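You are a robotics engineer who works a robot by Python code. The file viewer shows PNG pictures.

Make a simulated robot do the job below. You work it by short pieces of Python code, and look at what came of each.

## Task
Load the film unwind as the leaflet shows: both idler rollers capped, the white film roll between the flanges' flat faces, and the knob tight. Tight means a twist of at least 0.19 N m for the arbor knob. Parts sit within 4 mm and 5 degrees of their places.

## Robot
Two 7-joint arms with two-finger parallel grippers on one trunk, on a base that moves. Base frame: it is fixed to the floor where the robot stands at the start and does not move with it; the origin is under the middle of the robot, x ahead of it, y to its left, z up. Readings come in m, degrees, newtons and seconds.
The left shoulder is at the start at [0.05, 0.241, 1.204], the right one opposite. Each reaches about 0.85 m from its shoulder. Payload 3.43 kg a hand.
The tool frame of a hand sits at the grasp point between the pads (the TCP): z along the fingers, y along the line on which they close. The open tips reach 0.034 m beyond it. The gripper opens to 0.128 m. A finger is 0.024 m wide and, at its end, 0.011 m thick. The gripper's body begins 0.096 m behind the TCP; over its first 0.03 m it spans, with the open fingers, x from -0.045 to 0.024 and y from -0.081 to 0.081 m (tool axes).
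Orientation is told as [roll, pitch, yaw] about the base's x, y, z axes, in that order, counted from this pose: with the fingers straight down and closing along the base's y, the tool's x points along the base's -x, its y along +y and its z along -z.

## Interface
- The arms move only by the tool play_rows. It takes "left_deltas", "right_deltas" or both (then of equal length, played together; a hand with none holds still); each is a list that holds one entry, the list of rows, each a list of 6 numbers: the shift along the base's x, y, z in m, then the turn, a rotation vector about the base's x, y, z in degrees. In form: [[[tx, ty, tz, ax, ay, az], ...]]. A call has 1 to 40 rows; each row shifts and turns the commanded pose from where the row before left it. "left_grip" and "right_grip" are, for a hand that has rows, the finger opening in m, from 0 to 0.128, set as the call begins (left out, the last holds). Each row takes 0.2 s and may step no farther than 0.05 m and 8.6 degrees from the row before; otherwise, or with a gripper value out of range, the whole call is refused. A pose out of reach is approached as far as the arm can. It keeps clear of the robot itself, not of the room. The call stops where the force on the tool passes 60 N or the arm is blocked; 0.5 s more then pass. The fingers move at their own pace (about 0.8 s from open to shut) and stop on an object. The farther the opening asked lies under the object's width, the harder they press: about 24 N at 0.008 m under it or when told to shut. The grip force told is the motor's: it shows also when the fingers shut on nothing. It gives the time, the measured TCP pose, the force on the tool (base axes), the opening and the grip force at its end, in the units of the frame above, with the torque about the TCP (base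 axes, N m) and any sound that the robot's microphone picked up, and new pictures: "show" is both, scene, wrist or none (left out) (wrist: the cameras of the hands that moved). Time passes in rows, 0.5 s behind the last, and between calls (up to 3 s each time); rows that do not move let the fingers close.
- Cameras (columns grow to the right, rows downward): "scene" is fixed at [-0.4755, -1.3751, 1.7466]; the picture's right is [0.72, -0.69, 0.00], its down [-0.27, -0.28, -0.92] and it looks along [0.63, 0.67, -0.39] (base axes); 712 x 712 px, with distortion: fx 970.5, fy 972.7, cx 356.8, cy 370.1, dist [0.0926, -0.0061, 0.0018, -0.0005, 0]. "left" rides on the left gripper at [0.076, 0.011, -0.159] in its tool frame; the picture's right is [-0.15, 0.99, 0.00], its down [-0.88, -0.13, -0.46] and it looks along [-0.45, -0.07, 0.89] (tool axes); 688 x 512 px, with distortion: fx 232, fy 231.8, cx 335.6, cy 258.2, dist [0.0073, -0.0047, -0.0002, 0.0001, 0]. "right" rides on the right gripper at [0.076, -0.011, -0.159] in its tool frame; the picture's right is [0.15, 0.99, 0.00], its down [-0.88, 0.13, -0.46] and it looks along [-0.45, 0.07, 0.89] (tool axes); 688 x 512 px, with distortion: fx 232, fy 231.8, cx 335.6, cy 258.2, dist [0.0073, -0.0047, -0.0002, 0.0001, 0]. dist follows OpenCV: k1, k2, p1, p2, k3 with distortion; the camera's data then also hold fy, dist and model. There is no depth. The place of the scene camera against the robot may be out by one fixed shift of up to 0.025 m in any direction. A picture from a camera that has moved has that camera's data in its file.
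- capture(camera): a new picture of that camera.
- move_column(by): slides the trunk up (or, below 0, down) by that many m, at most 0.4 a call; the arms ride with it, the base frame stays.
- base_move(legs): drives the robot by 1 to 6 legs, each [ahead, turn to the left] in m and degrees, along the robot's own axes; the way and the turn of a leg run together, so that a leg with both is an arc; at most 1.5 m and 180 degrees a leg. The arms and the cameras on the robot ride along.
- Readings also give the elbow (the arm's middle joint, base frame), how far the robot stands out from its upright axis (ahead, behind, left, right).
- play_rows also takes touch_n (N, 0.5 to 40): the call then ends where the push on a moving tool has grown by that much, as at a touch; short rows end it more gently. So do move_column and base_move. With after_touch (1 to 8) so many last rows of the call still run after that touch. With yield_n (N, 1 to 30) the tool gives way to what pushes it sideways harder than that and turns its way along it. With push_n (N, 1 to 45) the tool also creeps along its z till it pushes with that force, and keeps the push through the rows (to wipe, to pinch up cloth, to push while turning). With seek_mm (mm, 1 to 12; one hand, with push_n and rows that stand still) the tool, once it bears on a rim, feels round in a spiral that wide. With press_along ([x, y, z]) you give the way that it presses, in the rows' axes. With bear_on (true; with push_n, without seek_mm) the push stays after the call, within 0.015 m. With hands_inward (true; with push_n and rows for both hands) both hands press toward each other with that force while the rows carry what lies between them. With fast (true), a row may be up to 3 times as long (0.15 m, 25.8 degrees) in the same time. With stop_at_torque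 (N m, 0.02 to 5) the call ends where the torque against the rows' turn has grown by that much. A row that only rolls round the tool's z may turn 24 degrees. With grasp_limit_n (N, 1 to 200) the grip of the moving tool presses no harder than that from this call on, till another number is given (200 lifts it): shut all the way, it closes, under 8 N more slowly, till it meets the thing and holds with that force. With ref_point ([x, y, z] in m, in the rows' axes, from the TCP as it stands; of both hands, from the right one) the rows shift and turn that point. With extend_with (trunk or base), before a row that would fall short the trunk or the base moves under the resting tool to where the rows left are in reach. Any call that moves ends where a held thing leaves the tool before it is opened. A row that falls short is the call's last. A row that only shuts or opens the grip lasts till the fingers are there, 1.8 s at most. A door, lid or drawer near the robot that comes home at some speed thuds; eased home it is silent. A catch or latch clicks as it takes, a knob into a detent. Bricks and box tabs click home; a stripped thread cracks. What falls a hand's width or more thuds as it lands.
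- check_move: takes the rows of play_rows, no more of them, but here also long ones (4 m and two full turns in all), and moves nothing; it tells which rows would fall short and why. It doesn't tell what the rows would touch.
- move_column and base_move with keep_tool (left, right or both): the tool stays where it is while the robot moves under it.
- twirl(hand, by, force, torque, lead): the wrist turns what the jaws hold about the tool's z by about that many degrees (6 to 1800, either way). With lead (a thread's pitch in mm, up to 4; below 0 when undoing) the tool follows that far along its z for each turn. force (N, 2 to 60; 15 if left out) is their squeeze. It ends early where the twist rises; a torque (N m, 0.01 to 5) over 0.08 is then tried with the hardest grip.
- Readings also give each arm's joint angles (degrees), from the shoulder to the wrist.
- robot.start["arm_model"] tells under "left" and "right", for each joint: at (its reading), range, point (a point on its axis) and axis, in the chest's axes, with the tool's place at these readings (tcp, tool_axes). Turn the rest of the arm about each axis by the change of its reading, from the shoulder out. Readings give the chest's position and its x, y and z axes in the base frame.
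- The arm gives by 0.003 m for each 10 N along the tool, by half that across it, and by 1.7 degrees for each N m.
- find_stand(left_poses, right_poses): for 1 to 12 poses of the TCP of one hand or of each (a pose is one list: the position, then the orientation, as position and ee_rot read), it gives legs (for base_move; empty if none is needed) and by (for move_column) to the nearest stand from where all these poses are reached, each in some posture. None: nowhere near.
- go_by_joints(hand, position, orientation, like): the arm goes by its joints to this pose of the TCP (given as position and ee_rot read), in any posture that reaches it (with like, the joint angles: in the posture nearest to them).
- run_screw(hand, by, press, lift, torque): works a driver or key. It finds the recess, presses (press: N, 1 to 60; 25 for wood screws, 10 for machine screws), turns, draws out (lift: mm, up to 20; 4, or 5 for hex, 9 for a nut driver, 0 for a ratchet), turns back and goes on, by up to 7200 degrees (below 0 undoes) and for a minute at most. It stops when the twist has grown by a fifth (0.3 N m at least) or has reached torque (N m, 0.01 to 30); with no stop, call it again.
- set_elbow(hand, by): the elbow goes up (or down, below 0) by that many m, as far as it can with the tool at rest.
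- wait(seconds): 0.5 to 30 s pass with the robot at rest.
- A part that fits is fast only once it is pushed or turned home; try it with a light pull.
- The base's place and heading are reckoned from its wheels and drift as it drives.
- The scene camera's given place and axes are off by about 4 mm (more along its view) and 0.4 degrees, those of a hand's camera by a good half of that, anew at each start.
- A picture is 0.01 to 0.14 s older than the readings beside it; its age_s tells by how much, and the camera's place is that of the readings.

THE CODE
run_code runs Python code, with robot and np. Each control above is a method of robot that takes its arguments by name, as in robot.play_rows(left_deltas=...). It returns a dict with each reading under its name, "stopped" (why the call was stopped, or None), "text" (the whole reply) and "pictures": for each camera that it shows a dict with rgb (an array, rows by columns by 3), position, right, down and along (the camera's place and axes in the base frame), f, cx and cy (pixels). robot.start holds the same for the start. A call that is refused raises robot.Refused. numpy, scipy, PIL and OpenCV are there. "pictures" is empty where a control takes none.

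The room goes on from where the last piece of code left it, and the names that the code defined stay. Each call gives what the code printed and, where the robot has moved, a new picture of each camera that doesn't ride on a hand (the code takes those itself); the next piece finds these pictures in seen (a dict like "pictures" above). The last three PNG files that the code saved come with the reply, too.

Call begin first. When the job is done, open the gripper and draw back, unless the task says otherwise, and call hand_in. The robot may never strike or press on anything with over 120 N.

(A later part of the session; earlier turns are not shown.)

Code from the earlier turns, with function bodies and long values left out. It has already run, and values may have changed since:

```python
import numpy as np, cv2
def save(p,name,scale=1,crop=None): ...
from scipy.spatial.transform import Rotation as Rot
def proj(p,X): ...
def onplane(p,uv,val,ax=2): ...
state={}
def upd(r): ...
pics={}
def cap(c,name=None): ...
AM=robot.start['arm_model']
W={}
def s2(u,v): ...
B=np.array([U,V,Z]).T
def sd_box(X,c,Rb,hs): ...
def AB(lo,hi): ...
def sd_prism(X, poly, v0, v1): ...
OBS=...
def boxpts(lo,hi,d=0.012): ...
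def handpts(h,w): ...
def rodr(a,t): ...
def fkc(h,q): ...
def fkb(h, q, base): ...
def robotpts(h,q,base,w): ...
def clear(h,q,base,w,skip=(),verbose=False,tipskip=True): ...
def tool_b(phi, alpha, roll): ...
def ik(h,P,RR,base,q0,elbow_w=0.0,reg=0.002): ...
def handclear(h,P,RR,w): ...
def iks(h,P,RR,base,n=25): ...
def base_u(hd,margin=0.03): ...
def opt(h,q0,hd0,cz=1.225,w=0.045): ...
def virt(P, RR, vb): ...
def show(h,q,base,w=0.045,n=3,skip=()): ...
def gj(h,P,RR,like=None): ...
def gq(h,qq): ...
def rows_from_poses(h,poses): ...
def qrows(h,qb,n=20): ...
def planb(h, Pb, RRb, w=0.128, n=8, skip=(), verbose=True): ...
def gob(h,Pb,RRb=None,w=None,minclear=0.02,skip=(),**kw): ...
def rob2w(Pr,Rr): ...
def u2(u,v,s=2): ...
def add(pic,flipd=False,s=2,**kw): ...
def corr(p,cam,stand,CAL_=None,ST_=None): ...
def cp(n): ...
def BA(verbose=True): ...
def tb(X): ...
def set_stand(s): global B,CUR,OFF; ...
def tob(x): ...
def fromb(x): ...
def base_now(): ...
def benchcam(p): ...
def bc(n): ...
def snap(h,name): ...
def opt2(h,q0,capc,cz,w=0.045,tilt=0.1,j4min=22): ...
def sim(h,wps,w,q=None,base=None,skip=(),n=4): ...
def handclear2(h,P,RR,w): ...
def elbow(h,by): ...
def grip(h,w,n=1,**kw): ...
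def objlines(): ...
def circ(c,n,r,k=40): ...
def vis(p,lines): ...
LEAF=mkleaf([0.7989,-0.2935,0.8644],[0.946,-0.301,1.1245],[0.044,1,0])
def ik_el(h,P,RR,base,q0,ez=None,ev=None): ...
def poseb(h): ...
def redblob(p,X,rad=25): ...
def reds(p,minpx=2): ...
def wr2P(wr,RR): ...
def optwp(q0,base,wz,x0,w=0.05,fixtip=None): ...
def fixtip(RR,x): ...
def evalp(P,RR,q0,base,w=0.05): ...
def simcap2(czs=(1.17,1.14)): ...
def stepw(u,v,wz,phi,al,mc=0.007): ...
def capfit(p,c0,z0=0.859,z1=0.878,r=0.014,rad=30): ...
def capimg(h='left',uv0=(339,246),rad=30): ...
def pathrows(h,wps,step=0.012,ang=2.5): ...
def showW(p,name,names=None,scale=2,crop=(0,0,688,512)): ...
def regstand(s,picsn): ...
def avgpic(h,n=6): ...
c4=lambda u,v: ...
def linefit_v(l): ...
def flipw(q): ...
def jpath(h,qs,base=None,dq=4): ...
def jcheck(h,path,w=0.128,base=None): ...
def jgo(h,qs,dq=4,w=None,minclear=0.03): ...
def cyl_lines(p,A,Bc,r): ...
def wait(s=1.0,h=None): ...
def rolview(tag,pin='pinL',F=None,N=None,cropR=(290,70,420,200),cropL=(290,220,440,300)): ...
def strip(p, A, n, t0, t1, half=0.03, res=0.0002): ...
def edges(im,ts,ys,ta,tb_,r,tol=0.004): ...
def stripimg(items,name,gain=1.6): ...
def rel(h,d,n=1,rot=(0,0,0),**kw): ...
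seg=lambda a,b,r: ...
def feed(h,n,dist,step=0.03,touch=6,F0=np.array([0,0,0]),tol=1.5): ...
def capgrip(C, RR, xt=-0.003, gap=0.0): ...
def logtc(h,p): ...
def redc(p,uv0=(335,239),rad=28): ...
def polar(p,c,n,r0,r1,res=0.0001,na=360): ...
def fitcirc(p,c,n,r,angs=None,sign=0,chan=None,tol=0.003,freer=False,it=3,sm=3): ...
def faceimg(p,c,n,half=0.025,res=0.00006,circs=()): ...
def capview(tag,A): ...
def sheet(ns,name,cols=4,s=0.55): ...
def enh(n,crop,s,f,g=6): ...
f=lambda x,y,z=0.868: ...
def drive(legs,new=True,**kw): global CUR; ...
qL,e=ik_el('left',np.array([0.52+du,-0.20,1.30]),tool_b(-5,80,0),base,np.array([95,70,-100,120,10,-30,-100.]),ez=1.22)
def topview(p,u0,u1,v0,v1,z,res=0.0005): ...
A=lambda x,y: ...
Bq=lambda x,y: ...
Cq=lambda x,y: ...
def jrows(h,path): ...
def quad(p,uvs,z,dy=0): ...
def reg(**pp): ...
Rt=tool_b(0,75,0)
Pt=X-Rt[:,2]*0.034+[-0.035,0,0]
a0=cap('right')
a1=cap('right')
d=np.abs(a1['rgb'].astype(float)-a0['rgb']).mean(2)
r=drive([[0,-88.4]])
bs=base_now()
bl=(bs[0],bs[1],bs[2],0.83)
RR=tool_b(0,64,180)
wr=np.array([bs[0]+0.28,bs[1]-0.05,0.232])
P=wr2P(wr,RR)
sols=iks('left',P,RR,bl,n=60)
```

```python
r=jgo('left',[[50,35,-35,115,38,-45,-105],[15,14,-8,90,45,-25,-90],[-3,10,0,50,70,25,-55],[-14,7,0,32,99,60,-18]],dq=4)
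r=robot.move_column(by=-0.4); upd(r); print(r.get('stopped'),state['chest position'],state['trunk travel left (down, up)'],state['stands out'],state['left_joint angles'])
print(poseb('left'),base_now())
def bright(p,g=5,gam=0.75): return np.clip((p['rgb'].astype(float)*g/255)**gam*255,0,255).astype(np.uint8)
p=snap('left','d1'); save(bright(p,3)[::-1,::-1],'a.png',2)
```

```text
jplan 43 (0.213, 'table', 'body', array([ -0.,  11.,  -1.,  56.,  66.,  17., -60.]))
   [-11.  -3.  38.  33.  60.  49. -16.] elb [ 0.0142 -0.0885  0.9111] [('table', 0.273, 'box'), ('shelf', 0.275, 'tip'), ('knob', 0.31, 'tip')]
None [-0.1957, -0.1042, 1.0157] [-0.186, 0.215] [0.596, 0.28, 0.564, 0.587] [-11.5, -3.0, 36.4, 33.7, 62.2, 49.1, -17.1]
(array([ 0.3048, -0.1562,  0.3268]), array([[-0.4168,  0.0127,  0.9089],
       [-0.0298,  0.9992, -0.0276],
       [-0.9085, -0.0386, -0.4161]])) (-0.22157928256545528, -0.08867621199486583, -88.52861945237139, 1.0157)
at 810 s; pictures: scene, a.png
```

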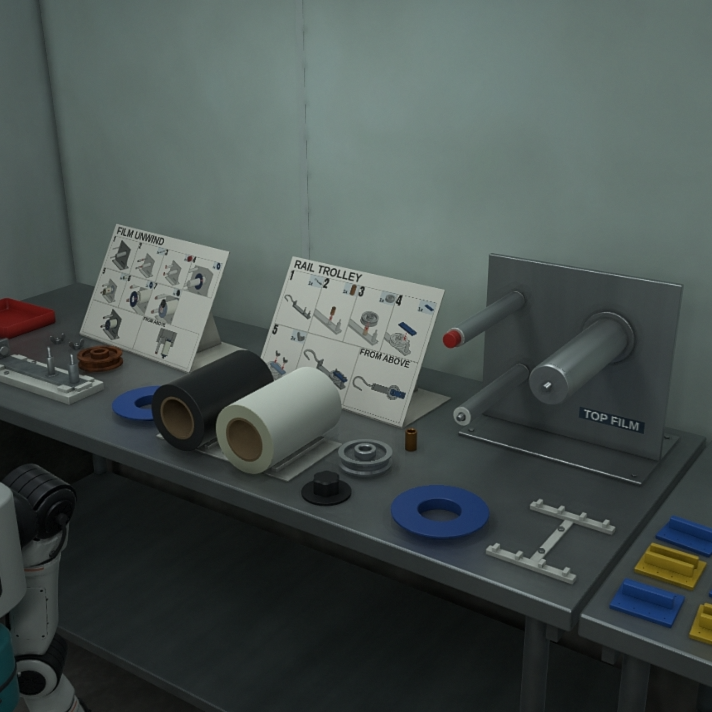

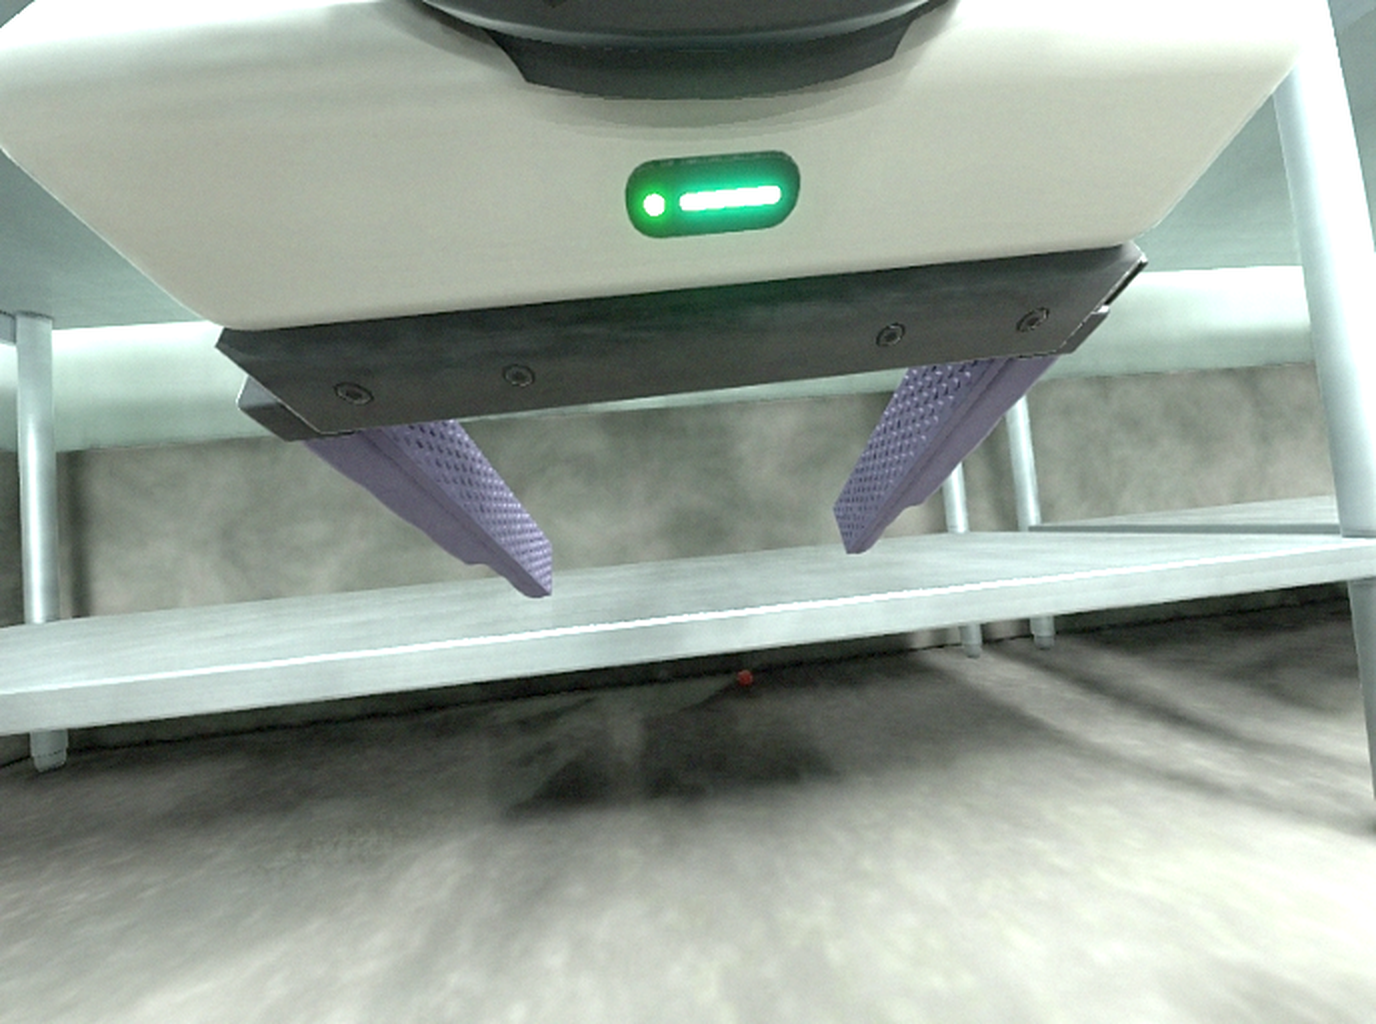

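```python
import inspect
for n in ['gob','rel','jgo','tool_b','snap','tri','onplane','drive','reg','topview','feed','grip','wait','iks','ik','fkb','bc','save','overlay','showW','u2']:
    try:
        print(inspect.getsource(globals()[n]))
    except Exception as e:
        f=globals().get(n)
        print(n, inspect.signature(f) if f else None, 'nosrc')
print(base_now()); print(poseb('left')); print(poseb('right'))
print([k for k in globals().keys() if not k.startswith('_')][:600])
```

```text
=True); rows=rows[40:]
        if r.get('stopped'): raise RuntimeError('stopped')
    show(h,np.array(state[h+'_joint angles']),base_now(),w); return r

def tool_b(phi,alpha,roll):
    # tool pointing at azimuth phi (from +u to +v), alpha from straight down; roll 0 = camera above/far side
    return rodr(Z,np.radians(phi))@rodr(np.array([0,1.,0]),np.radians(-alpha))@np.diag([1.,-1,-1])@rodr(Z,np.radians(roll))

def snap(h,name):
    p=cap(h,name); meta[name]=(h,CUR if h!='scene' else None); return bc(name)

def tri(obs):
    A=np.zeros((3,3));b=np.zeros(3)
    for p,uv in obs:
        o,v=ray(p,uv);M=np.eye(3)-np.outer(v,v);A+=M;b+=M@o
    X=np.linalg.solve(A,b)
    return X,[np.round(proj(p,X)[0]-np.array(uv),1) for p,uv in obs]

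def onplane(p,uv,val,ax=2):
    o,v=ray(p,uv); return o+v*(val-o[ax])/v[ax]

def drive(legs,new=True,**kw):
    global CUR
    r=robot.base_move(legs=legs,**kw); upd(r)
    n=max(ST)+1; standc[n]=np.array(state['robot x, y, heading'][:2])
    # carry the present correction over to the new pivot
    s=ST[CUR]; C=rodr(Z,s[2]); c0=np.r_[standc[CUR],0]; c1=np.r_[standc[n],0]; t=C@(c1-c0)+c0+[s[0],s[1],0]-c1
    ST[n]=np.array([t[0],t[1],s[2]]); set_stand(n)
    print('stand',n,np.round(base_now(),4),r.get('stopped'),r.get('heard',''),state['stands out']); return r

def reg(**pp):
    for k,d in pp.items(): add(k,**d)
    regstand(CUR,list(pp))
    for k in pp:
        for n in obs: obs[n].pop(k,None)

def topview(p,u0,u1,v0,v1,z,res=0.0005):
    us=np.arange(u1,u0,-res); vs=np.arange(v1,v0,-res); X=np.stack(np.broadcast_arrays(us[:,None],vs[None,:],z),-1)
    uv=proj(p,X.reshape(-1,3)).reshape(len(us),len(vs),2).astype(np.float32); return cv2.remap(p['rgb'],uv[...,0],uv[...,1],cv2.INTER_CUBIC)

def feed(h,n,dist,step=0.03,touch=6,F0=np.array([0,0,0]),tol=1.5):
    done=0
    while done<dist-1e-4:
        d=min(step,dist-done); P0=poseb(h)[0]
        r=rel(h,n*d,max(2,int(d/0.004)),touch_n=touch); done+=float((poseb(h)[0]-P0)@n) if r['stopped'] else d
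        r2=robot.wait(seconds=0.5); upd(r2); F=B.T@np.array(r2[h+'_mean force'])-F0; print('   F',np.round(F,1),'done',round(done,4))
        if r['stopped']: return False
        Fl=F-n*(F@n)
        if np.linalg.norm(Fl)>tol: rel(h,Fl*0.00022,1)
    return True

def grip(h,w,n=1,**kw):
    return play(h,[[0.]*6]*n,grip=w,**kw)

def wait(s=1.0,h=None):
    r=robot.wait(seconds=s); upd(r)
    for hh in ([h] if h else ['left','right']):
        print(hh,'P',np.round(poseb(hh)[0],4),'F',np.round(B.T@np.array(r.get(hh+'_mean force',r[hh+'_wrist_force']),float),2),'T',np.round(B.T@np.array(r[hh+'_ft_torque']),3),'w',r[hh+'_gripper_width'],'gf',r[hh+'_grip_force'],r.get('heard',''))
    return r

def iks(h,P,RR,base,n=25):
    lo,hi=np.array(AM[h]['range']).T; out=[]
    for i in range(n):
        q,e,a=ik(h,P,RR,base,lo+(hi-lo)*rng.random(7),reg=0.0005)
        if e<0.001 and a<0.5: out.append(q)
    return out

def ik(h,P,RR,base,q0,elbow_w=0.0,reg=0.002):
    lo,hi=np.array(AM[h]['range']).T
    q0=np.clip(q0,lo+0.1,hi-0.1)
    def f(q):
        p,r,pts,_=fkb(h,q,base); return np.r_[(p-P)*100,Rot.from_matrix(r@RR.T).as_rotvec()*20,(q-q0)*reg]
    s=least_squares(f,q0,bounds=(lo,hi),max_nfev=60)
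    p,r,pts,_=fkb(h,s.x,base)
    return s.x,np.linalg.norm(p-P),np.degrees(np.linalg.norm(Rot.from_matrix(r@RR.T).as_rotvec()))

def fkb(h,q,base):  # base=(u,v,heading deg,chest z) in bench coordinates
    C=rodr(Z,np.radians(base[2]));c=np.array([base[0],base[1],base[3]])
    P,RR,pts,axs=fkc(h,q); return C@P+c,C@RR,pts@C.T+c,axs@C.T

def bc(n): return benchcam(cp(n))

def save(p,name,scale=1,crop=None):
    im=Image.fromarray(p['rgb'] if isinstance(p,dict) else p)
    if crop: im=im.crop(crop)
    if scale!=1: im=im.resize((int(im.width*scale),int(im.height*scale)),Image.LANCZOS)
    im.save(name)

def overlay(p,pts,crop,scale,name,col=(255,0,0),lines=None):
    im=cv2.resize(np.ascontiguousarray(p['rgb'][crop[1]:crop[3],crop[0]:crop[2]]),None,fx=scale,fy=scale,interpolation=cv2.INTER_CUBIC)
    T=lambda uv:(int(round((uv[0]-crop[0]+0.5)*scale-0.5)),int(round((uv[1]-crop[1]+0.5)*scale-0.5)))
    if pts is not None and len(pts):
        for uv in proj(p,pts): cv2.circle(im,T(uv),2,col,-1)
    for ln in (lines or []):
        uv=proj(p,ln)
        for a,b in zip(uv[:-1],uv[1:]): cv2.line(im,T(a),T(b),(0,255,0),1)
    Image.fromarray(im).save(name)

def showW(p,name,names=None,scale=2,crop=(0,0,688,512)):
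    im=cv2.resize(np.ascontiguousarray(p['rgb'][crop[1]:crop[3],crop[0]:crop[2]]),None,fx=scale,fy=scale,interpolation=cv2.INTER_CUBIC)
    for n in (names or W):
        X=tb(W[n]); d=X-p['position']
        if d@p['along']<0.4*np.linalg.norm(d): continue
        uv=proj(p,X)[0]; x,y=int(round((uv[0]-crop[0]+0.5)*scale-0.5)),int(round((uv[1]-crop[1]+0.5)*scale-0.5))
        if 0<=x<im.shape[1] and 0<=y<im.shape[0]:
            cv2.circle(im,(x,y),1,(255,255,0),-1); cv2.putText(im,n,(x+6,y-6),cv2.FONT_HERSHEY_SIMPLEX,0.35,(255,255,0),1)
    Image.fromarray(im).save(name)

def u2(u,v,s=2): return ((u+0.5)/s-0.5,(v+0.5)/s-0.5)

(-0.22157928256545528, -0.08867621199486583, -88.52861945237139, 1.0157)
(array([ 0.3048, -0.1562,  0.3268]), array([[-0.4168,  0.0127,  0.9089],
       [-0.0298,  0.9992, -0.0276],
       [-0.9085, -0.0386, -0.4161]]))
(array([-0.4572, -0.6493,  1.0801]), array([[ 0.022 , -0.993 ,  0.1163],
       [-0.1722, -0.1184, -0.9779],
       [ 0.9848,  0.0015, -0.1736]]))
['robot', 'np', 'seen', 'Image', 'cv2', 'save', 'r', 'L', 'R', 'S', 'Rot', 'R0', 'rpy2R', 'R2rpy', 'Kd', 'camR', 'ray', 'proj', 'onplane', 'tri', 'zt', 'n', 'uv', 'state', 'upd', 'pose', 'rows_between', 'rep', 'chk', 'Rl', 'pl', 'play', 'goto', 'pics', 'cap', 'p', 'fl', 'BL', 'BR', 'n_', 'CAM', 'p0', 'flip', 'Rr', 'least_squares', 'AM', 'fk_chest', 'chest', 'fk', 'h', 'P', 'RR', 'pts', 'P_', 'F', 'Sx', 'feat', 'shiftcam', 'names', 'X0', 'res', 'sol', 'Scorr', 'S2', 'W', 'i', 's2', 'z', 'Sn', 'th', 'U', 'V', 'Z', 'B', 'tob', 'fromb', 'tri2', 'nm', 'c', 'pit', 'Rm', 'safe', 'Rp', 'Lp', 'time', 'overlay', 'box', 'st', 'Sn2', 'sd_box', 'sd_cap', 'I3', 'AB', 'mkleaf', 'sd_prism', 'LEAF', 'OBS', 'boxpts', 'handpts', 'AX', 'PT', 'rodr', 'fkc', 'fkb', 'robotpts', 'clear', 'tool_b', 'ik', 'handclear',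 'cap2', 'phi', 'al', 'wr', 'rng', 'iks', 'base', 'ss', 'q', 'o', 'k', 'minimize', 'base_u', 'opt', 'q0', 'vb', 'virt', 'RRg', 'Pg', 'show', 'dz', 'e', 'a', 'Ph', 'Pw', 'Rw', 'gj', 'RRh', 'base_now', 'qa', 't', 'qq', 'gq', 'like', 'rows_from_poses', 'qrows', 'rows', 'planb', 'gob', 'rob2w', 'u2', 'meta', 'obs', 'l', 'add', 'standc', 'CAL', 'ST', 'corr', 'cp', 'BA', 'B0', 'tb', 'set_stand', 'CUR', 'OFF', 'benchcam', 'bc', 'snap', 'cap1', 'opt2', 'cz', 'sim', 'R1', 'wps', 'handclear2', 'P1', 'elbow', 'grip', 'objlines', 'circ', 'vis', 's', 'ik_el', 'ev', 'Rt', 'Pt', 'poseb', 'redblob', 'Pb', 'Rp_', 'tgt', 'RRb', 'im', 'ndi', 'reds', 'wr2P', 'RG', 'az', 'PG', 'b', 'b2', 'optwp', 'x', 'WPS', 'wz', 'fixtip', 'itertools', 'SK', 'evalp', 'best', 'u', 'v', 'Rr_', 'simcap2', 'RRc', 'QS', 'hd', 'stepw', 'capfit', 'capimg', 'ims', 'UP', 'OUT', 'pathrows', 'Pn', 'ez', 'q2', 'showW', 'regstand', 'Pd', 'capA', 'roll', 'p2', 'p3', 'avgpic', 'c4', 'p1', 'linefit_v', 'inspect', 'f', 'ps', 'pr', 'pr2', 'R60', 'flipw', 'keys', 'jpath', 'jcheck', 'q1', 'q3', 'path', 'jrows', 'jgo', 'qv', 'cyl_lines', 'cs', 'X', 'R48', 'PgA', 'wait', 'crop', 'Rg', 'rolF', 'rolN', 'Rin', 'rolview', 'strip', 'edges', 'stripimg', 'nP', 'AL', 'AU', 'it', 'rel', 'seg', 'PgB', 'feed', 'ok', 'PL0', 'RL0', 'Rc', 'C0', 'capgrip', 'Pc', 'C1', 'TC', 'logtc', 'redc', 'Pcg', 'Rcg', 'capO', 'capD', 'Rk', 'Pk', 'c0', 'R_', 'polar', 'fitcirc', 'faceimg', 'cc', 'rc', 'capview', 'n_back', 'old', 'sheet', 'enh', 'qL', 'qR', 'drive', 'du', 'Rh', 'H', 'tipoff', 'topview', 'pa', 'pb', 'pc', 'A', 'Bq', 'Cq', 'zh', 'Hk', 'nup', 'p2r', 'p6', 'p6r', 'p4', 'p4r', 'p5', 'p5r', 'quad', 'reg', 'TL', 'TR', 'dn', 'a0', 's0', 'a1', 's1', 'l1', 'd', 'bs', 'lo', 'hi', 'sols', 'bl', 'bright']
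at 810 s; pictures: none, as the robot has not moved
```

```python
p=bc('d1'); print(p['position'],p['along'],p['right'],p['down'])
im=np.ascontiguousarray(p['rgb'][::-1,::-1]); save(im,'a.png',2)
```

```text
[ 0.1304 -0.1427  0.325 ] [ 0.9962 -0.0779  0.038 ] [0.0741 0.993  0.0917] [-0.0449 -0.0886  0.9951]
at 810 s; pictures: a.png
```

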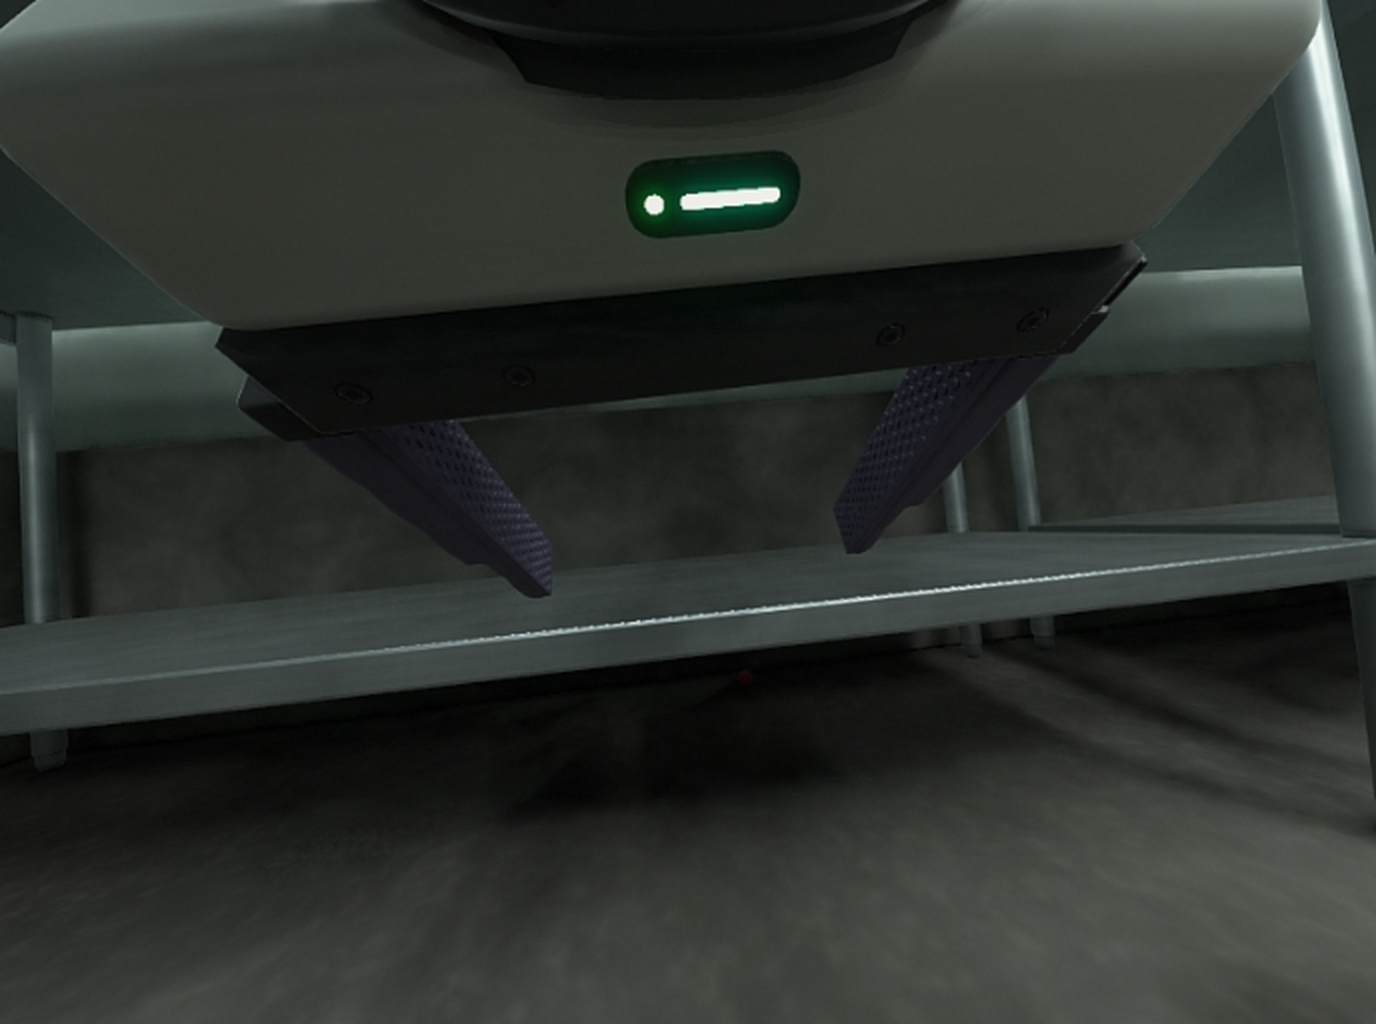

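```python
r=robot.move_column(by=-0.18); upd(r); print(r['text'][:1500])
print(base_now()); print(poseb('left')[0]); 
q=np.array(state['left_joint angles']); show('left',q,base_now(),0.128); print(fkb('left',q,base_now())[2])
p=snap('left','d2'); im=np.ascontiguousarray(bright(p,2,0.8)[::-1,::-1]); save(im,'a.png',2)
```

```text
clock: 810.5
left_position: [0.3334, -0.056, 0.3013]
left_ee_rot: [-5.3, -65.3, 16.5]
left_wrist_force: [-0.1, 0.4, 0.0]
left_ft_torque: [-0.02, -0.05, -0.01]
left_gripper_width: 0.128
left_grip_force: 0.1
left_joint angles: [-11.4, -3.0, 36.2, 33.4, 62.2, 49.2, -16.9]
left_elbow: [0.0343, -0.0497, 0.6858]
left hand out of reach, approached as far as the arm can: row 1 (row 1: the arm would meet the robot's body; short by 0.156 m and 0.0 degrees)
right_position: [-0.3055, -0.7013, 1.0552]
right_ee_rot: [0.5, 80.0, 109.9]
right_wrist_force: [-0.2, -0.8, 0.2]
right_ft_torque: [0.0, 0.0, -0.01]
right_gripper_width: 0.128
right_grip_force: 0.0
right_joint angles: [96.5, 68.7, -73.7, 130.0, 36.5, -63.2, -113.1]
right_elbow: [-0.6595, -0.4013, 1.0107]
trunk travel left (down, up): [-0.162, 0.239]
robot x, y, heading: [-0.1958, -0.1019, -76.1]
stands out: [0.596, 0.28, 0.564, 0.587]
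chest position: [-0.1956, -0.104, 0.9915]
chest axes: [[0.2399, -0.9708, 0.0], [0.9708, 0.2399, 0.0], [0.0, 0.0, 1.0]]
stops so far: 1
(-0.22143864028157698, -0.08850237371373795, -88.52861945237139, 0.9915)
[ 0.3055 -0.1553  0.3013]
   [-11.  -3.  36.  33.  62.  49. -17.] elb [ 0.0153 -0.0869  0.6842] [('shelf', 0.128, 'tip'), ('floor', 0.267, 'cam'), ('table', 0.35, 'upper')]
[[-0.0435 -0.1339  0.9915]
 [ 0.0209 -0.1323  0.9915]
 [ 0.0156 -0.1141  0.9004]
 [ 0.0153 -0.0869  0.6842]
 [ 0.0321 -0.0969  0.5881]
 [ 0.0908 -0.1499  0.4001]
 [ 0.1407 -0.1515  0.377 ]]
at 810 s; pictures: scene, a.png
```

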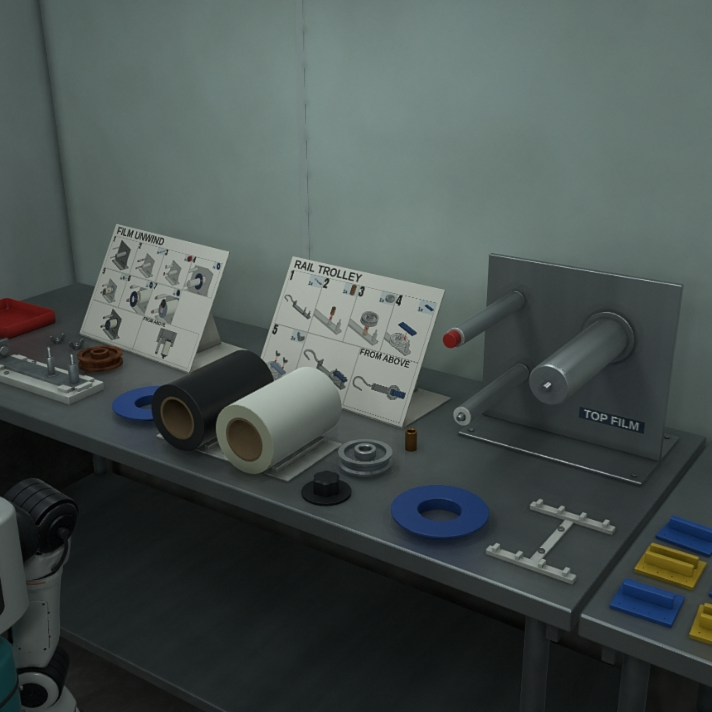

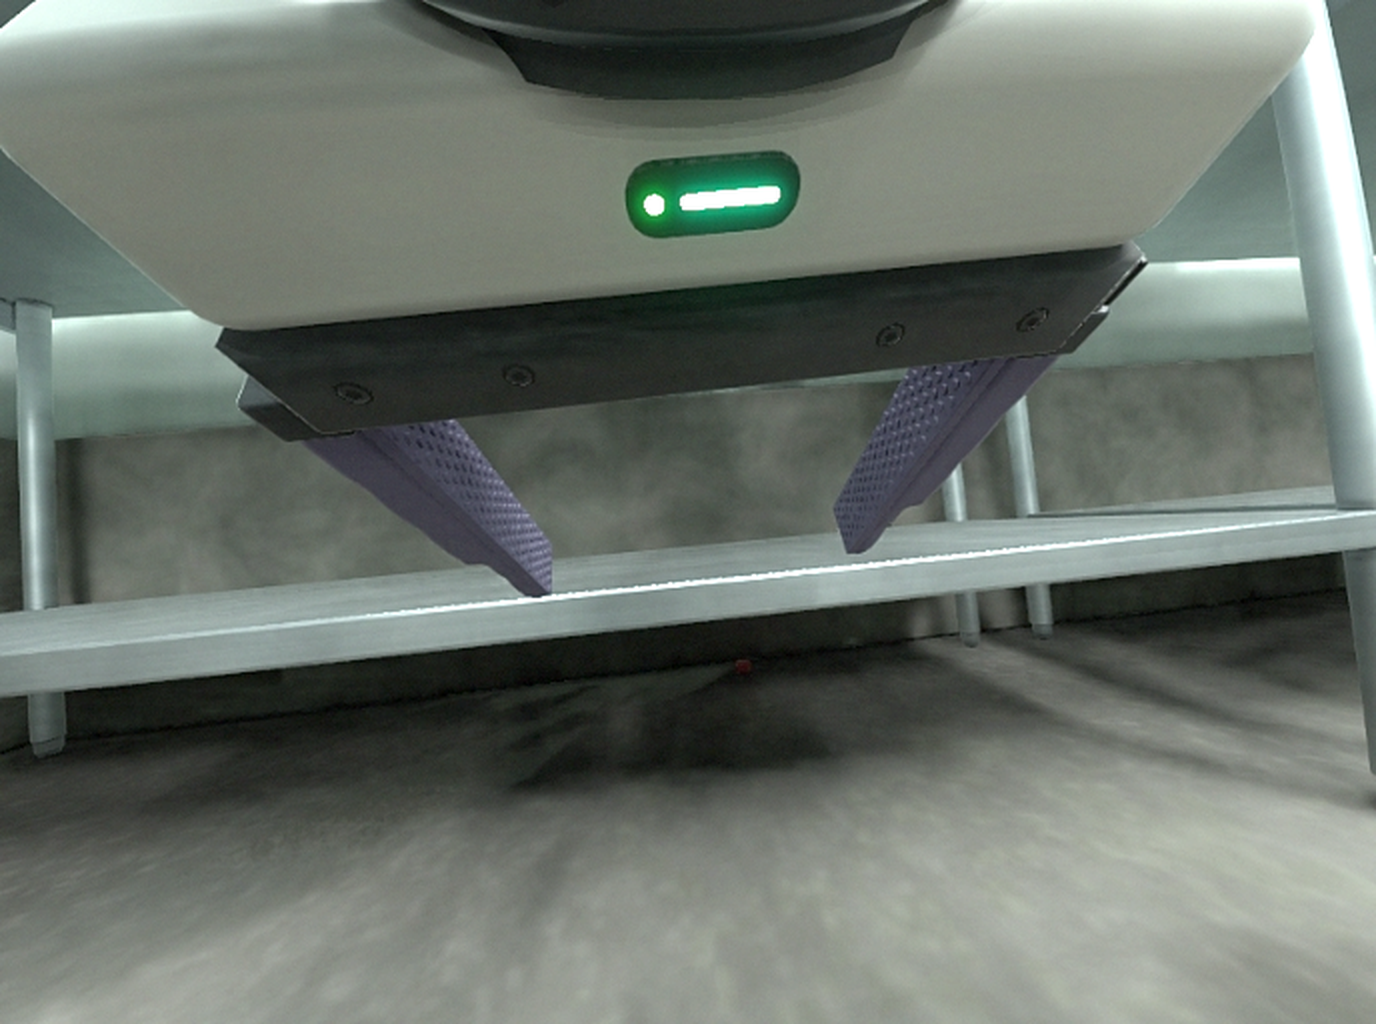

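```python
def cm(h,Pb,RRb=None):
    P0,Ra=poseb(h); RRb=Ra if RRb is None else RRb
    d=B@(np.array(Pb)-P0); a=B@np.degrees(Rot.from_matrix(RRb@Ra.T).as_rotvec())
    r=robot.check_move(**{h+'_deltas':[[[*map(float,d),*map(float,a)]]]}); return r['text']
for du in (0,0.03,0.06,0.1):
    print(du, cm('left',[0.3055+du,-0.155,0.14]))
```

```text
0 left hand would fall short: row 1 (row 1: the arm would meet the robot's body; short by 0.161 m and 0.0 degrees; the last pose is in reach with the trunk moved by -0.15 m; with extend_with the robot looks for a place from which the rows are in reach)
0.03 left hand would fall short: row 1 (row 1: the arm is stretched; short by 0.148 m and 0.0 degrees; the last pose is in reach with the trunk moved by -0.15 m; with extend_with the robot looks for a place from which the rows are in reach)
0.06 left hand would fall short: row 1 (row 1: the arm is stretched; short by 0.156 m and 0.0 degrees; no clear posture reaches the last pose from here; with extend_with the robot looks for a place from which the rows are in reach)
0.1 left hand would fall short: row 1 (row 1: the arm is stretched; short by 0.172 m and 0.0 degrees; no clear posture reaches the last pose from here; with extend_with the robot looks for a place from which the rows are in reach)
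at 810 s; pictures: scene
```

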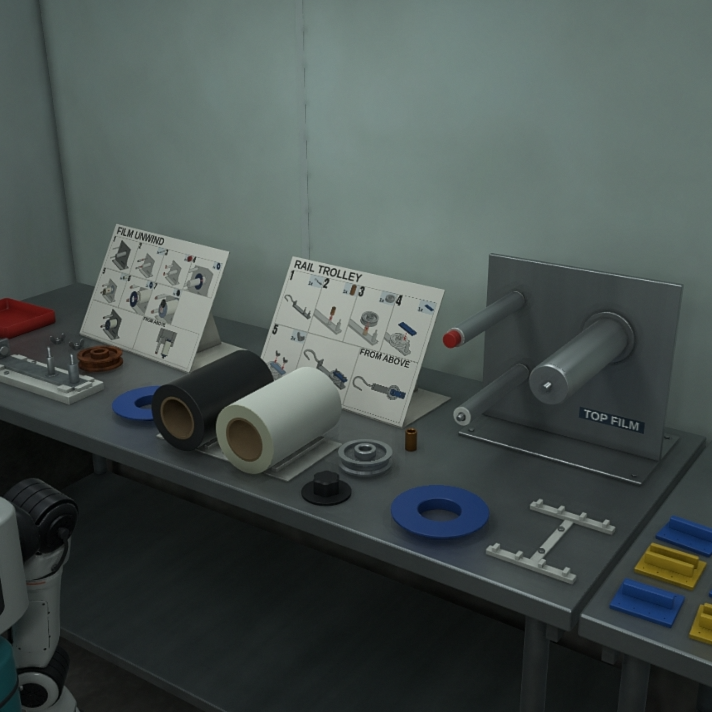

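```python
r=gob('left',[0.335,-0.155,0.295],tool_b(0,62,180),quiet=True)
r=robot.move_column(by=-0.16); upd(r); print(r['text'][:900])
print(base_now()); print(poseb('left')[0]); 
q=np.array(state['left_joint angles']); show('left',q,base_now(),0.128); print(fkb('left',q,base_now())[2])
p=snap('left','d3'); im=np.ascontiguousarray(bright(p,2,0.8)[::-1,::-1]); save(im,'a.png',2)
```

```text
plan: worst (0.099, 'shelf', 'tip', 1.0) err 0.0 0.0   [-10.  -0.  39.  34.  65.  43. -23.] elb [ 0.0313 -0.0911  0.6837] [('shelf', 0.099, 'tip'), ('floor', 0.268, 'tip'), ('table', 0.341, 'upper')]
   [-10.  -0.  39.  33.  65.  43. -22.] elb [ 0.032  -0.093   0.6835] [('shelf', 0.099, 'tip'), ('floor', 0.269, 'tip'), ('table', 0.34, 'upper')]
clock: 812.6
left_position: [0.3619, -0.0504, 0.224]
left_ee_rot: [0.1, -62.1, 12.5]
left_wrist_force: [0.4, -0.4, 0.2]
left_ft_torque: [0.0, 0.0, 0.02]
left_gripper_width: 0.128
left_grip_force: 0.0
left_joint angles: [-10.4, -0.5, 39.5, 34.1, 65.4, 42.8, -23.2]
left_elbow: [0.0481, -0.0504, 0.6111]
left hand out of reach, approached as far as the arm can: row 1 (row 1: the arm would meet the robot's body; short by 0.088 m and 0.0 degrees)
right_position: [-0.3061, -0.7015, 0.9836]
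right_ee_rot: [0.4, 80.1, 109.8]
right_wrist_force: [0.2, -0.4, -0.2]
right_ft_torque: [-0.01, -0.04, 0.0]
right_gripper_width: 0.128
right_grip_force: 0.1
right_joint angles: [96.9, 68.8, -74.1, 130.0, 36.6, -63.1, -113.0]
right_elbow: [-0.6614, -0.4025, 0.9422]
trunk travel left (down, up): [-0.09, 0.311]
robot x, y, heading: [-0.1958, -0.1019, -76.1]
stands out: [0.597, 0.28, 0.591, 0.587]
chest position: 
(-0.22096202817536675, -0.08819767566613368, -88.52861945237139, 0.9195)
[ 0.3346 -0.156   0.224 ]
   [-10.  -0.  40.  34.  65.  43. -23.] elb [ 0.0304 -0.091   0.6117] [('shelf', 0.096, 'tip'), ('floor', 0.197, 'tip'), ('table', 0.344, 'upper')]
[[-0.043  -0.1336  0.9195]
 [ 0.0213 -0.132   0.9195]
 [ 0.0202 -0.1152  0.828 ]
 [ 0.0304 -0.091   0.6117]
 [ 0.0535 -0.1022  0.5171]
 [ 0.1262 -0.1566  0.3344]
 [ 0.1748 -0.1565  0.3086]]
at 813 s; pictures: scene, a.png
```

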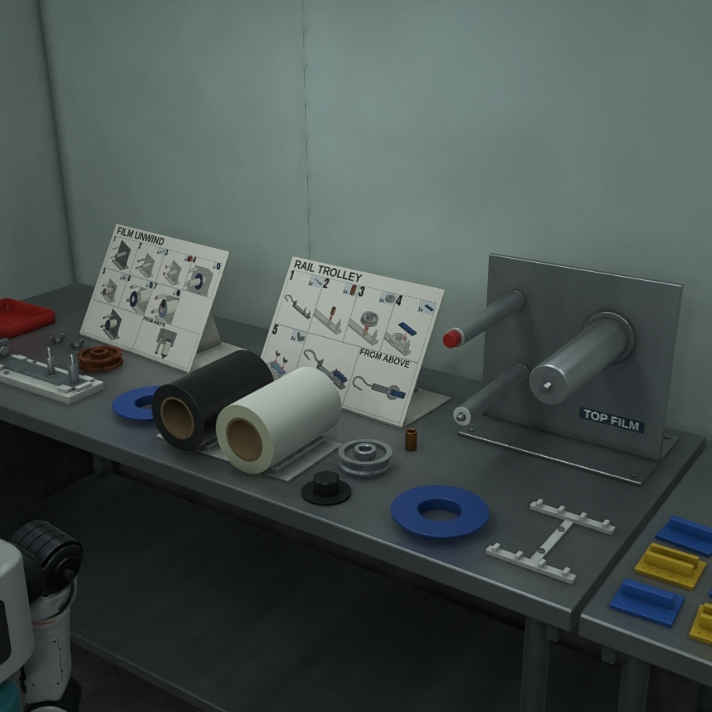

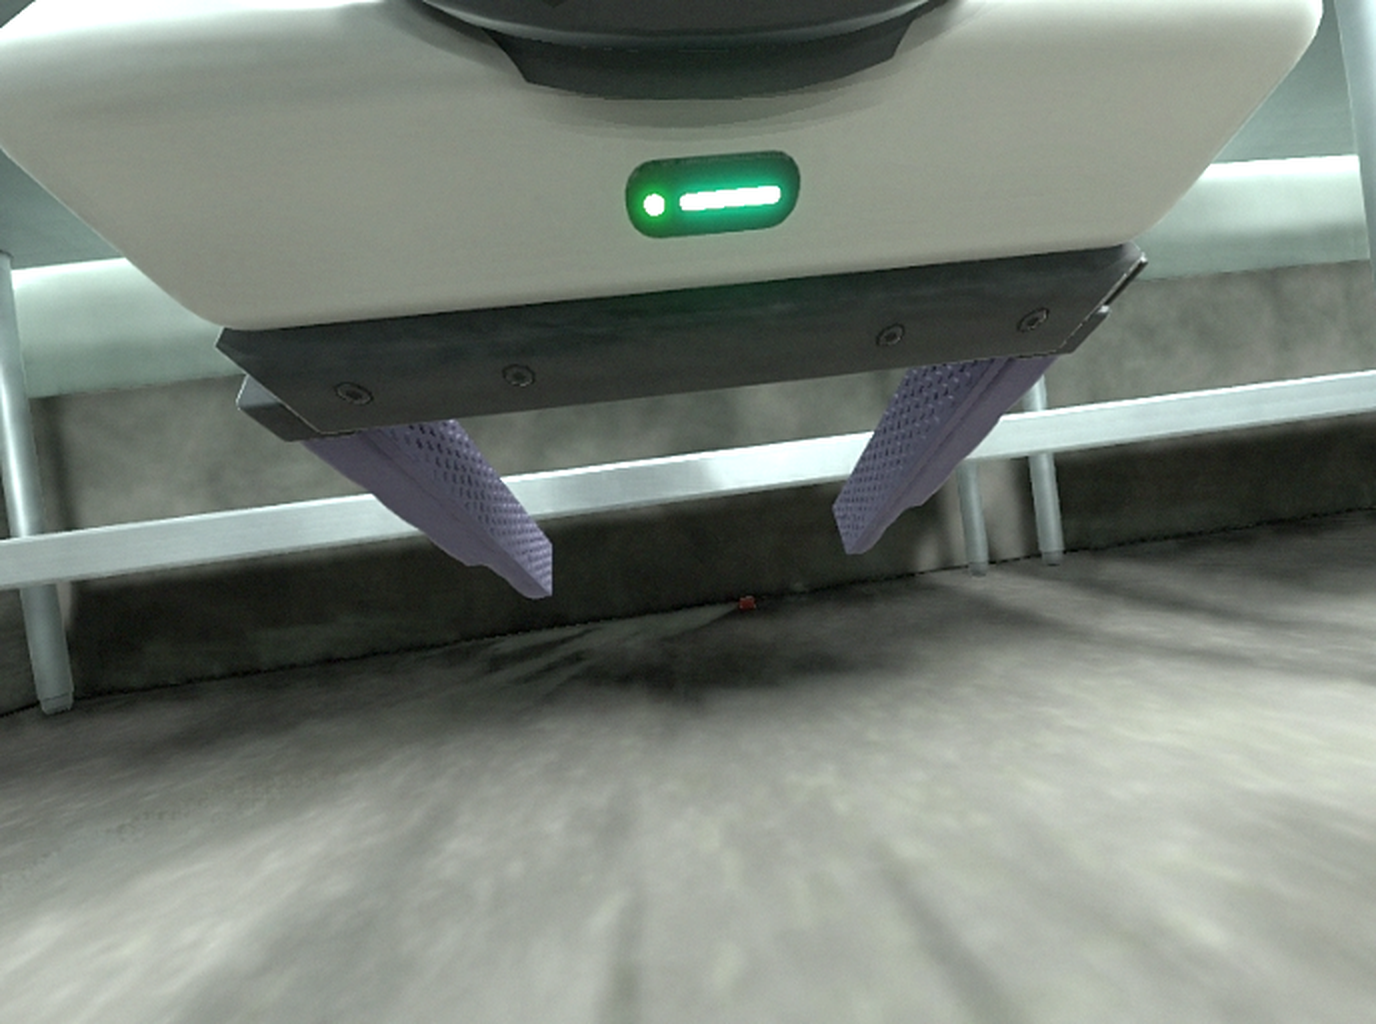

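```python
def unflip(x,y): return (687-((x+0.5)/2-0.5),511-((y+0.5)/2-0.5))
for n in ('d1','d2','d3'):
    p=bc(n); im=p['rgb'].astype(float); uv=proj(p,[1.07,-0.265,0.014])[0]
    x0,y0=int(uv[0])-20,int(uv[1])-20; sub=im[y0:y0+40,x0:x0+40]; w=np.clip(sub[...,0]-sub[...,1]-2,0,None); w[w<0.3*w.max()]=0
    yy,xx=np.mgrid[:40,:40]; c=np.array([(w*xx).sum()/w.sum()+x0,(w*yy).sum()/w.sum()+y0])
    print(n,p['position'],c,onplane(p,c,0.014),onplane(p,c,0.0095))
p=bc('d3')
for nm,xy in dict(wall1=(700,604),wall2=(850,584),wall3=(300,663),legR=(979,576),legL=(57,714)).items(): print(nm,onplane(p,unflip(*xy),0.0))
ims=[]
for n in ('d1','d2','d3'):
    p=bc(n); uv=proj(p,[1.07,-0.265,0.014])[0]; x0,y0=int(uv[0])-20,int(uv[1])-20
    ims.append(cv2.resize(np.ascontiguousarray(bright(p,3,0.8)[y0:y0+40,x0:x0+40][::-1,::-1]),None,fx=10,fy=10,interpolation=cv2.INTER_CUBIC))
save(np.hstack(ims),'a.png')
# shelf front edge from the vertical parallax
def colprof(n,v):
    p=bc(n); zs=np.arange(0.18,0.32,0.001); out=[]
    for u in (0.465,):
        X=np.stack([np.full_like(zs,u),np.full_like(zs,v),zs],1); uv=proj(p,X).astype(np.float32)
        g=cv2.remap(p['rgb'].mean(2).astype(np.float32),uv[:,0][None],uv[:,1][None],cv2.INTER_CUBIC)[0]
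        d=np.gradient(g); return zs[np.argmax(d[:70])],np.round(g[::4])
for n in ('d1','d2','d3'):
    for v in (-0.16,0.15,-0.55): print(n,v,colprof(n,v))
```

```text
d1 [ 0.1304 -0.1427  0.325 ] [314.7906 172.4875] [ 1.0571 -0.2662  0.014 ] [ 1.0705 -0.268   0.0095]
d2 [ 0.1282 -0.143   0.2988] [315.8558 178.3488] [ 1.0465 -0.2649  0.014 ] [ 1.061  -0.2668  0.0095]
d3 [ 0.1579 -0.1454  0.2319] [314.1077 209.7441] [ 1.0487 -0.2609  0.014 ] [ 1.0671 -0.2633  0.0095]
wall1 [ 1.1561 -0.1748  0.    ]
wall2 [ 1.1418 -0.5034  0.    ]
wall3 [1.1465 0.643  0.    ]
legR [ 1.0529 -0.7359  0.    ]
legL [ 1.0233  0.9574 -0.    ]
d1 -0.16 (np.float64(0.23200000000000004), array([  8.,   9.,   9.,   8.,   7.,   4.,  10.,  12.,  13.,   7.,   2.,   5.,   5.,  32.,  68.,  69.,  70.,  68.,  66.,  61., 201.,  53.,  55.,
        55.,  55.,  58.,  56.,  53.,  52.,  54.,  47.,  31.,  32.,  30.,  30.], dtype=float32))
d1 0.15 (np.float64(0.23100000000000004), array([15., 15., 13., 12., 14., 10.,  8.,  6.,  8.,  1.,  8.,  9.,  9., 52., 68., 67., 68., 64., 66., 64., 90., 71., 71., 73., 70., 64., 68., 64.,
       64., 62., 60., 45., 44., 44., 43.], dtype=float32))
d1 -0.55 (np.float64(0.23300000000000004), array([ 20.,  18.,  17.,  16.,  13.,  10.,  10.,   8.,   7.,   5.,   6.,   8.,   7.,  13.,  69.,  72.,  74.,  72.,  71.,  72., 149.,  78.,  78.,
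        73.,  75.,  71.,  39.,  39.,  64.,  65.,  64.,  46.,  44.,  47.,  45.], dtype=float32))
d2 -0.16 (np.float64(0.22900000000000004), array([  5.,   5.,  12.,  13.,  10.,   1.,   3.,   4.,   6.,   6.,   6.,   5.,   1.,  56.,  63.,  64.,  64.,  65.,  63., 116.,  64.,  63.,  56.,
        61.,  55.,  51.,  42.,  34.,  34.,  31.,  29.,  29.,  30.,  31.,  31.], dtype=float32))
d2 0.15 (np.float64(0.23000000000000004), array([13.,  9.,  6.,  4.,  7.,  2.,  8.,  9.,  9.,  8.,  8.,  6.,  0., 58., 68., 69., 68., 67., 69., 75., 80., 75., 73., 69., 68., 62., 58., 44.,
       44., 43., 42., 43., 40., 37., 35.], dtype=float32))
d2 -0.55 (np.float64(0.22900000000000004), array([ 10.,  10.,   8.,   5.,   6.,   4.,   7.,   8.,   8.,   9.,  11.,  10.,  11.,  67.,  75.,  78.,  72.,  75.,  76., 129.,  81.,  80.,  76.,
        49.,  62.,  67.,  52.,  47.,  47.,  46.,  47.,  47.,  46.,  46.,  47.], dtype=float32))
d3 -0.16 (np.float64(0.23400000000000004), array([  8.,   9.,   7.,   6.,   8.,   7.,   6.,   8.,   9.,   9.,  10.,  18.,  22.,  52.,  88.,  86.,  84.,  85.,  89.,  96., 145.,  35.,  33.,
        34.,  37.,  36.,  35.,  35.,  34.,  36.,  32.,  17.,  17.,  17.,  17.], dtype=float32))
d3 0.15 (np.float64(0.23000000000000004), array([  9.,   7.,   6.,   6.,   7.,   8.,   8.,   8.,   7.,   6.,  10.,  18.,  27.,  61.,  84.,  83.,  83.,  83.,  81.,  85., 103.,  55.,  53.,
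        50.,  48.,  47.,  51.,  49.,  48.,  48.,  48.,  45.,  47.,  46.,  46.], dtype=float32))
d3 -0.55 (np.float64(0.23400000000000004), array([  9.,  10.,  11.,   9.,   9.,  10.,   9.,   8.,   7.,   8.,  10.,  20.,  34.,  58., 103., 101., 102.,  99., 100.,  95., 137.,  58.,  54.,
        52.,  50.,  48.,  47.,  45.,  44.,  45.,  46.,  46.,  45.,  46.,  45.], dtype=float32))
at 813 s; pictures: a.png
```

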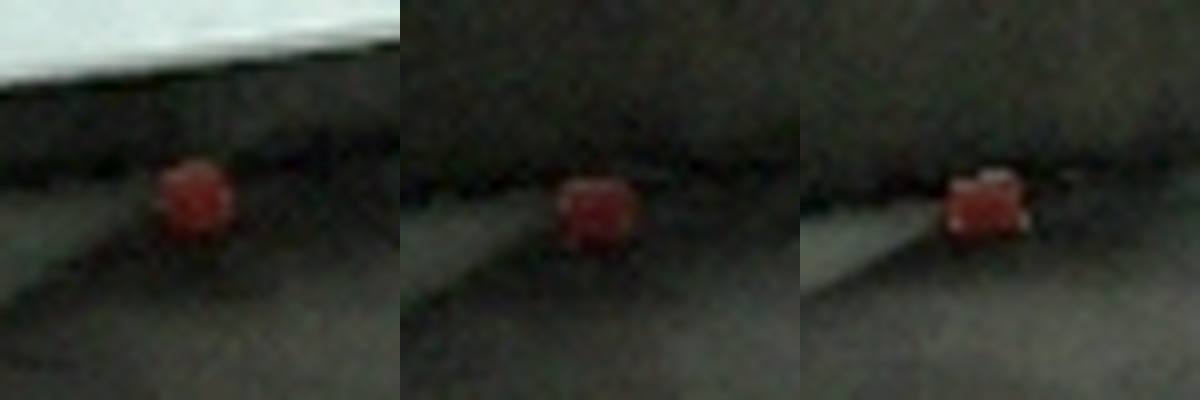

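```python
print(list(pics.keys()))
print({k:np.round(tb(v),3).tolist() for k,v in W.items()})
print(LEAF)
print(AM['left']['range'])
```

```text
['leaf1', 'leaf2', 'leaf3', 'sv1', 'sv2', 'sv3', 'sv4', 'sv5', 'sv6', 'base1', 'look1', 'look2', 'hip1', 'hip2', 'g1', 'g2', 'g3', 'S', 'c1a', 'c1b', 's1', 'c1c', 'c1d', 'c1e', 'c1f', 'f1', 'f2', 'u1', 'f3', 'u2', 'u3', 'c2a', 'c2b', 'c2c', 'c2d', 'c2e', 'h1', 'h2', 'h3', 'h4', 'low1', 'low2', 'low3', 'room1', 'room2', 'room3', 'room4', 'room5', 'room6', 'die1', 's_c2_0', 'r_c2_0', 'l_c2_0', 'r5_0', 'l5_0', 'r5_1', 'r5_2', 'r5_3', 'r5_4', 'l5_1', 's5_1', 'r5_5', 'r5_6', 'l5_2', 'r5_7', 'r5_8', 'r5_9', 'l5_9', 'r5_10', 'l5_10', 'r5_11', 'l5_11', 'l5_12', 'r5_12', 'r5_13', 'l5_13', 'r5_14', 'l5_14', 'r5_15', 'l5_15', 'l5_16', 'r5_16', 'r5_17', 'r5_18', 'r5_19', 'l5_19', 'r5_20', 'l5_20', 'r5_21', 'l5_21', 'r5_22', 'l5_22', 'l5_23', 'r5_23', 'r5_24', 'r5_25', 'r5_26', 'r5_27', 'r5_28', 'r5_29', 'l5_29', 'r5_30', 'l5_30', 's5_30', 'r5_31', 'l5_31', 's5_31', 'r5_32', 'l5_32', 's5_32', 'r5_33', 'l5_33', 's5_33', 'r5_34', 'l5_34', 's5_34', 'l5_35', 'S7', 'l7_0', 'r7_0', 'l7_1', 'l7_2', 'l7_3', 'l7_4', 'l10_0', 'r10_0', 'l10_1', 'l10_2', 'l10_3', 'l10_4', 'l10_5', 'l10_6', 'l10_7', 't1l', 't1r', 't2l', 't2r', 't3l', 't3r', 't4l', 't4r', 't5l', 't5r', 't6l', 't6r', 't7r', 't7l', 't8l', 't9l', 'l21_0', 'r21_0', 'd1', 'd2', 'd3']
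{'plateTL': [0.952, -0.4, 1.22], 'plateTR': [0.948, -0.781, 1.22], 'baseFL': [0.843, -0.404, 0.867], 'baseFR': [0.85, -0.782, 0.867], 'pinU': [0.675, -0.473, 1.141], 'pinL': [0.672, -0.494, 0.992], 'pinUroot': [0.936, -0.471, 1.141], 'pinLroot': [0.935, -0.49, 0.991], 'stud': [0.652, -0.664, 1.103], 'cap1': [1.0, -0.351, 0.878], 'bush': [0.735, -0.354, 0.899], 'leaf2TR': [0.949, -0.3, 1.126], 'leaf2TL': [0.968, 0.12, 1.127], 'leaf2BR': [0.8, -0.294, 0.865], 'leaf2back': [0.99, -0.301, 0.864], 'pulley': [0.624, -0.319, 0.899], 'leaf1BR': [0.768, 0.279, 0.866], 'leaf1BL': [0.805, 0.701, 0.862], 'leaf1TR': [0.916, 0.267, 1.124], 'leaf2backL': [1.009, 0.117, 0.863], 'cap2': [1.066, -0.174, 0.881], 'gusR': [0.986, -0.219, 0.875], 'gusL': [0.994, 0.037, 0.863], 'baseBL': [1.067, -0.397, 0.884], 'hole1': [0.733, 0.204, 0.87], 'hole2': [0.726, 0.129, 0.87], 'leaf1back': [0.955, 0.263, 0.864], 'stgus': [1.065, -0.464, 0.884], 'boltB': [1.049, -0.413, 0.903], 'boltF': [0.861, -0.422, 0.871], 'cb1': [0.621, -0.725, 0.866], 'cb2': [0.541, -0.726, 0.867], 'boltFR': [0.87, -0.762, 0.868]}
(array([ 0.8846, -0.0876,  0.9936]), array([[ 0.8693,  0.0456,  0.4921],
       [-0.0383,  0.999 , -0.0251],
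       [-0.4928,  0.003 ,  0.8702]]), array([0.003 , 0.21  , 0.1495]))
[[-66.0, 170.0], [-23.0, 147.0], [-147.0, 147.0], [2.0, 144.0], [-164.0, 164.0], [-115.0, 115.0], [-172.0, 172.0]]
at 813 s; pictures: none, as the robot has not moved
```

```python
def sheet2(ns,name,cols=2,sc=1):
    ims=[cv2.resize(np.ascontiguousarray(pics[n]['rgb'][:512,:688]),None,fx=sc,fy=sc) for n in ns]
    ims=[cv2.putText(im.copy(),n,(10,25),cv2.FONT_HERSHEY_SIMPLEX,0.7,(255,255,0),2) for im,n in zip(ims,ns)]
    while len(ims)%cols: ims.append(np.zeros_like(ims[0]))
    save(np.vstack([np.hstack(ims[i:i+cols]) for i in range(0,len(ims),cols)]),name)
sheet2(['die1','g1','c1a','c2a'],'a.png'); sheet2(['l10_0','l10_2','l10_6','l10_7'],'b.png'); sheet2(['look1','look2','h1','h3'],'c.png')
```

```text
at 813 s; pictures: a.png, b.png, c.png
```

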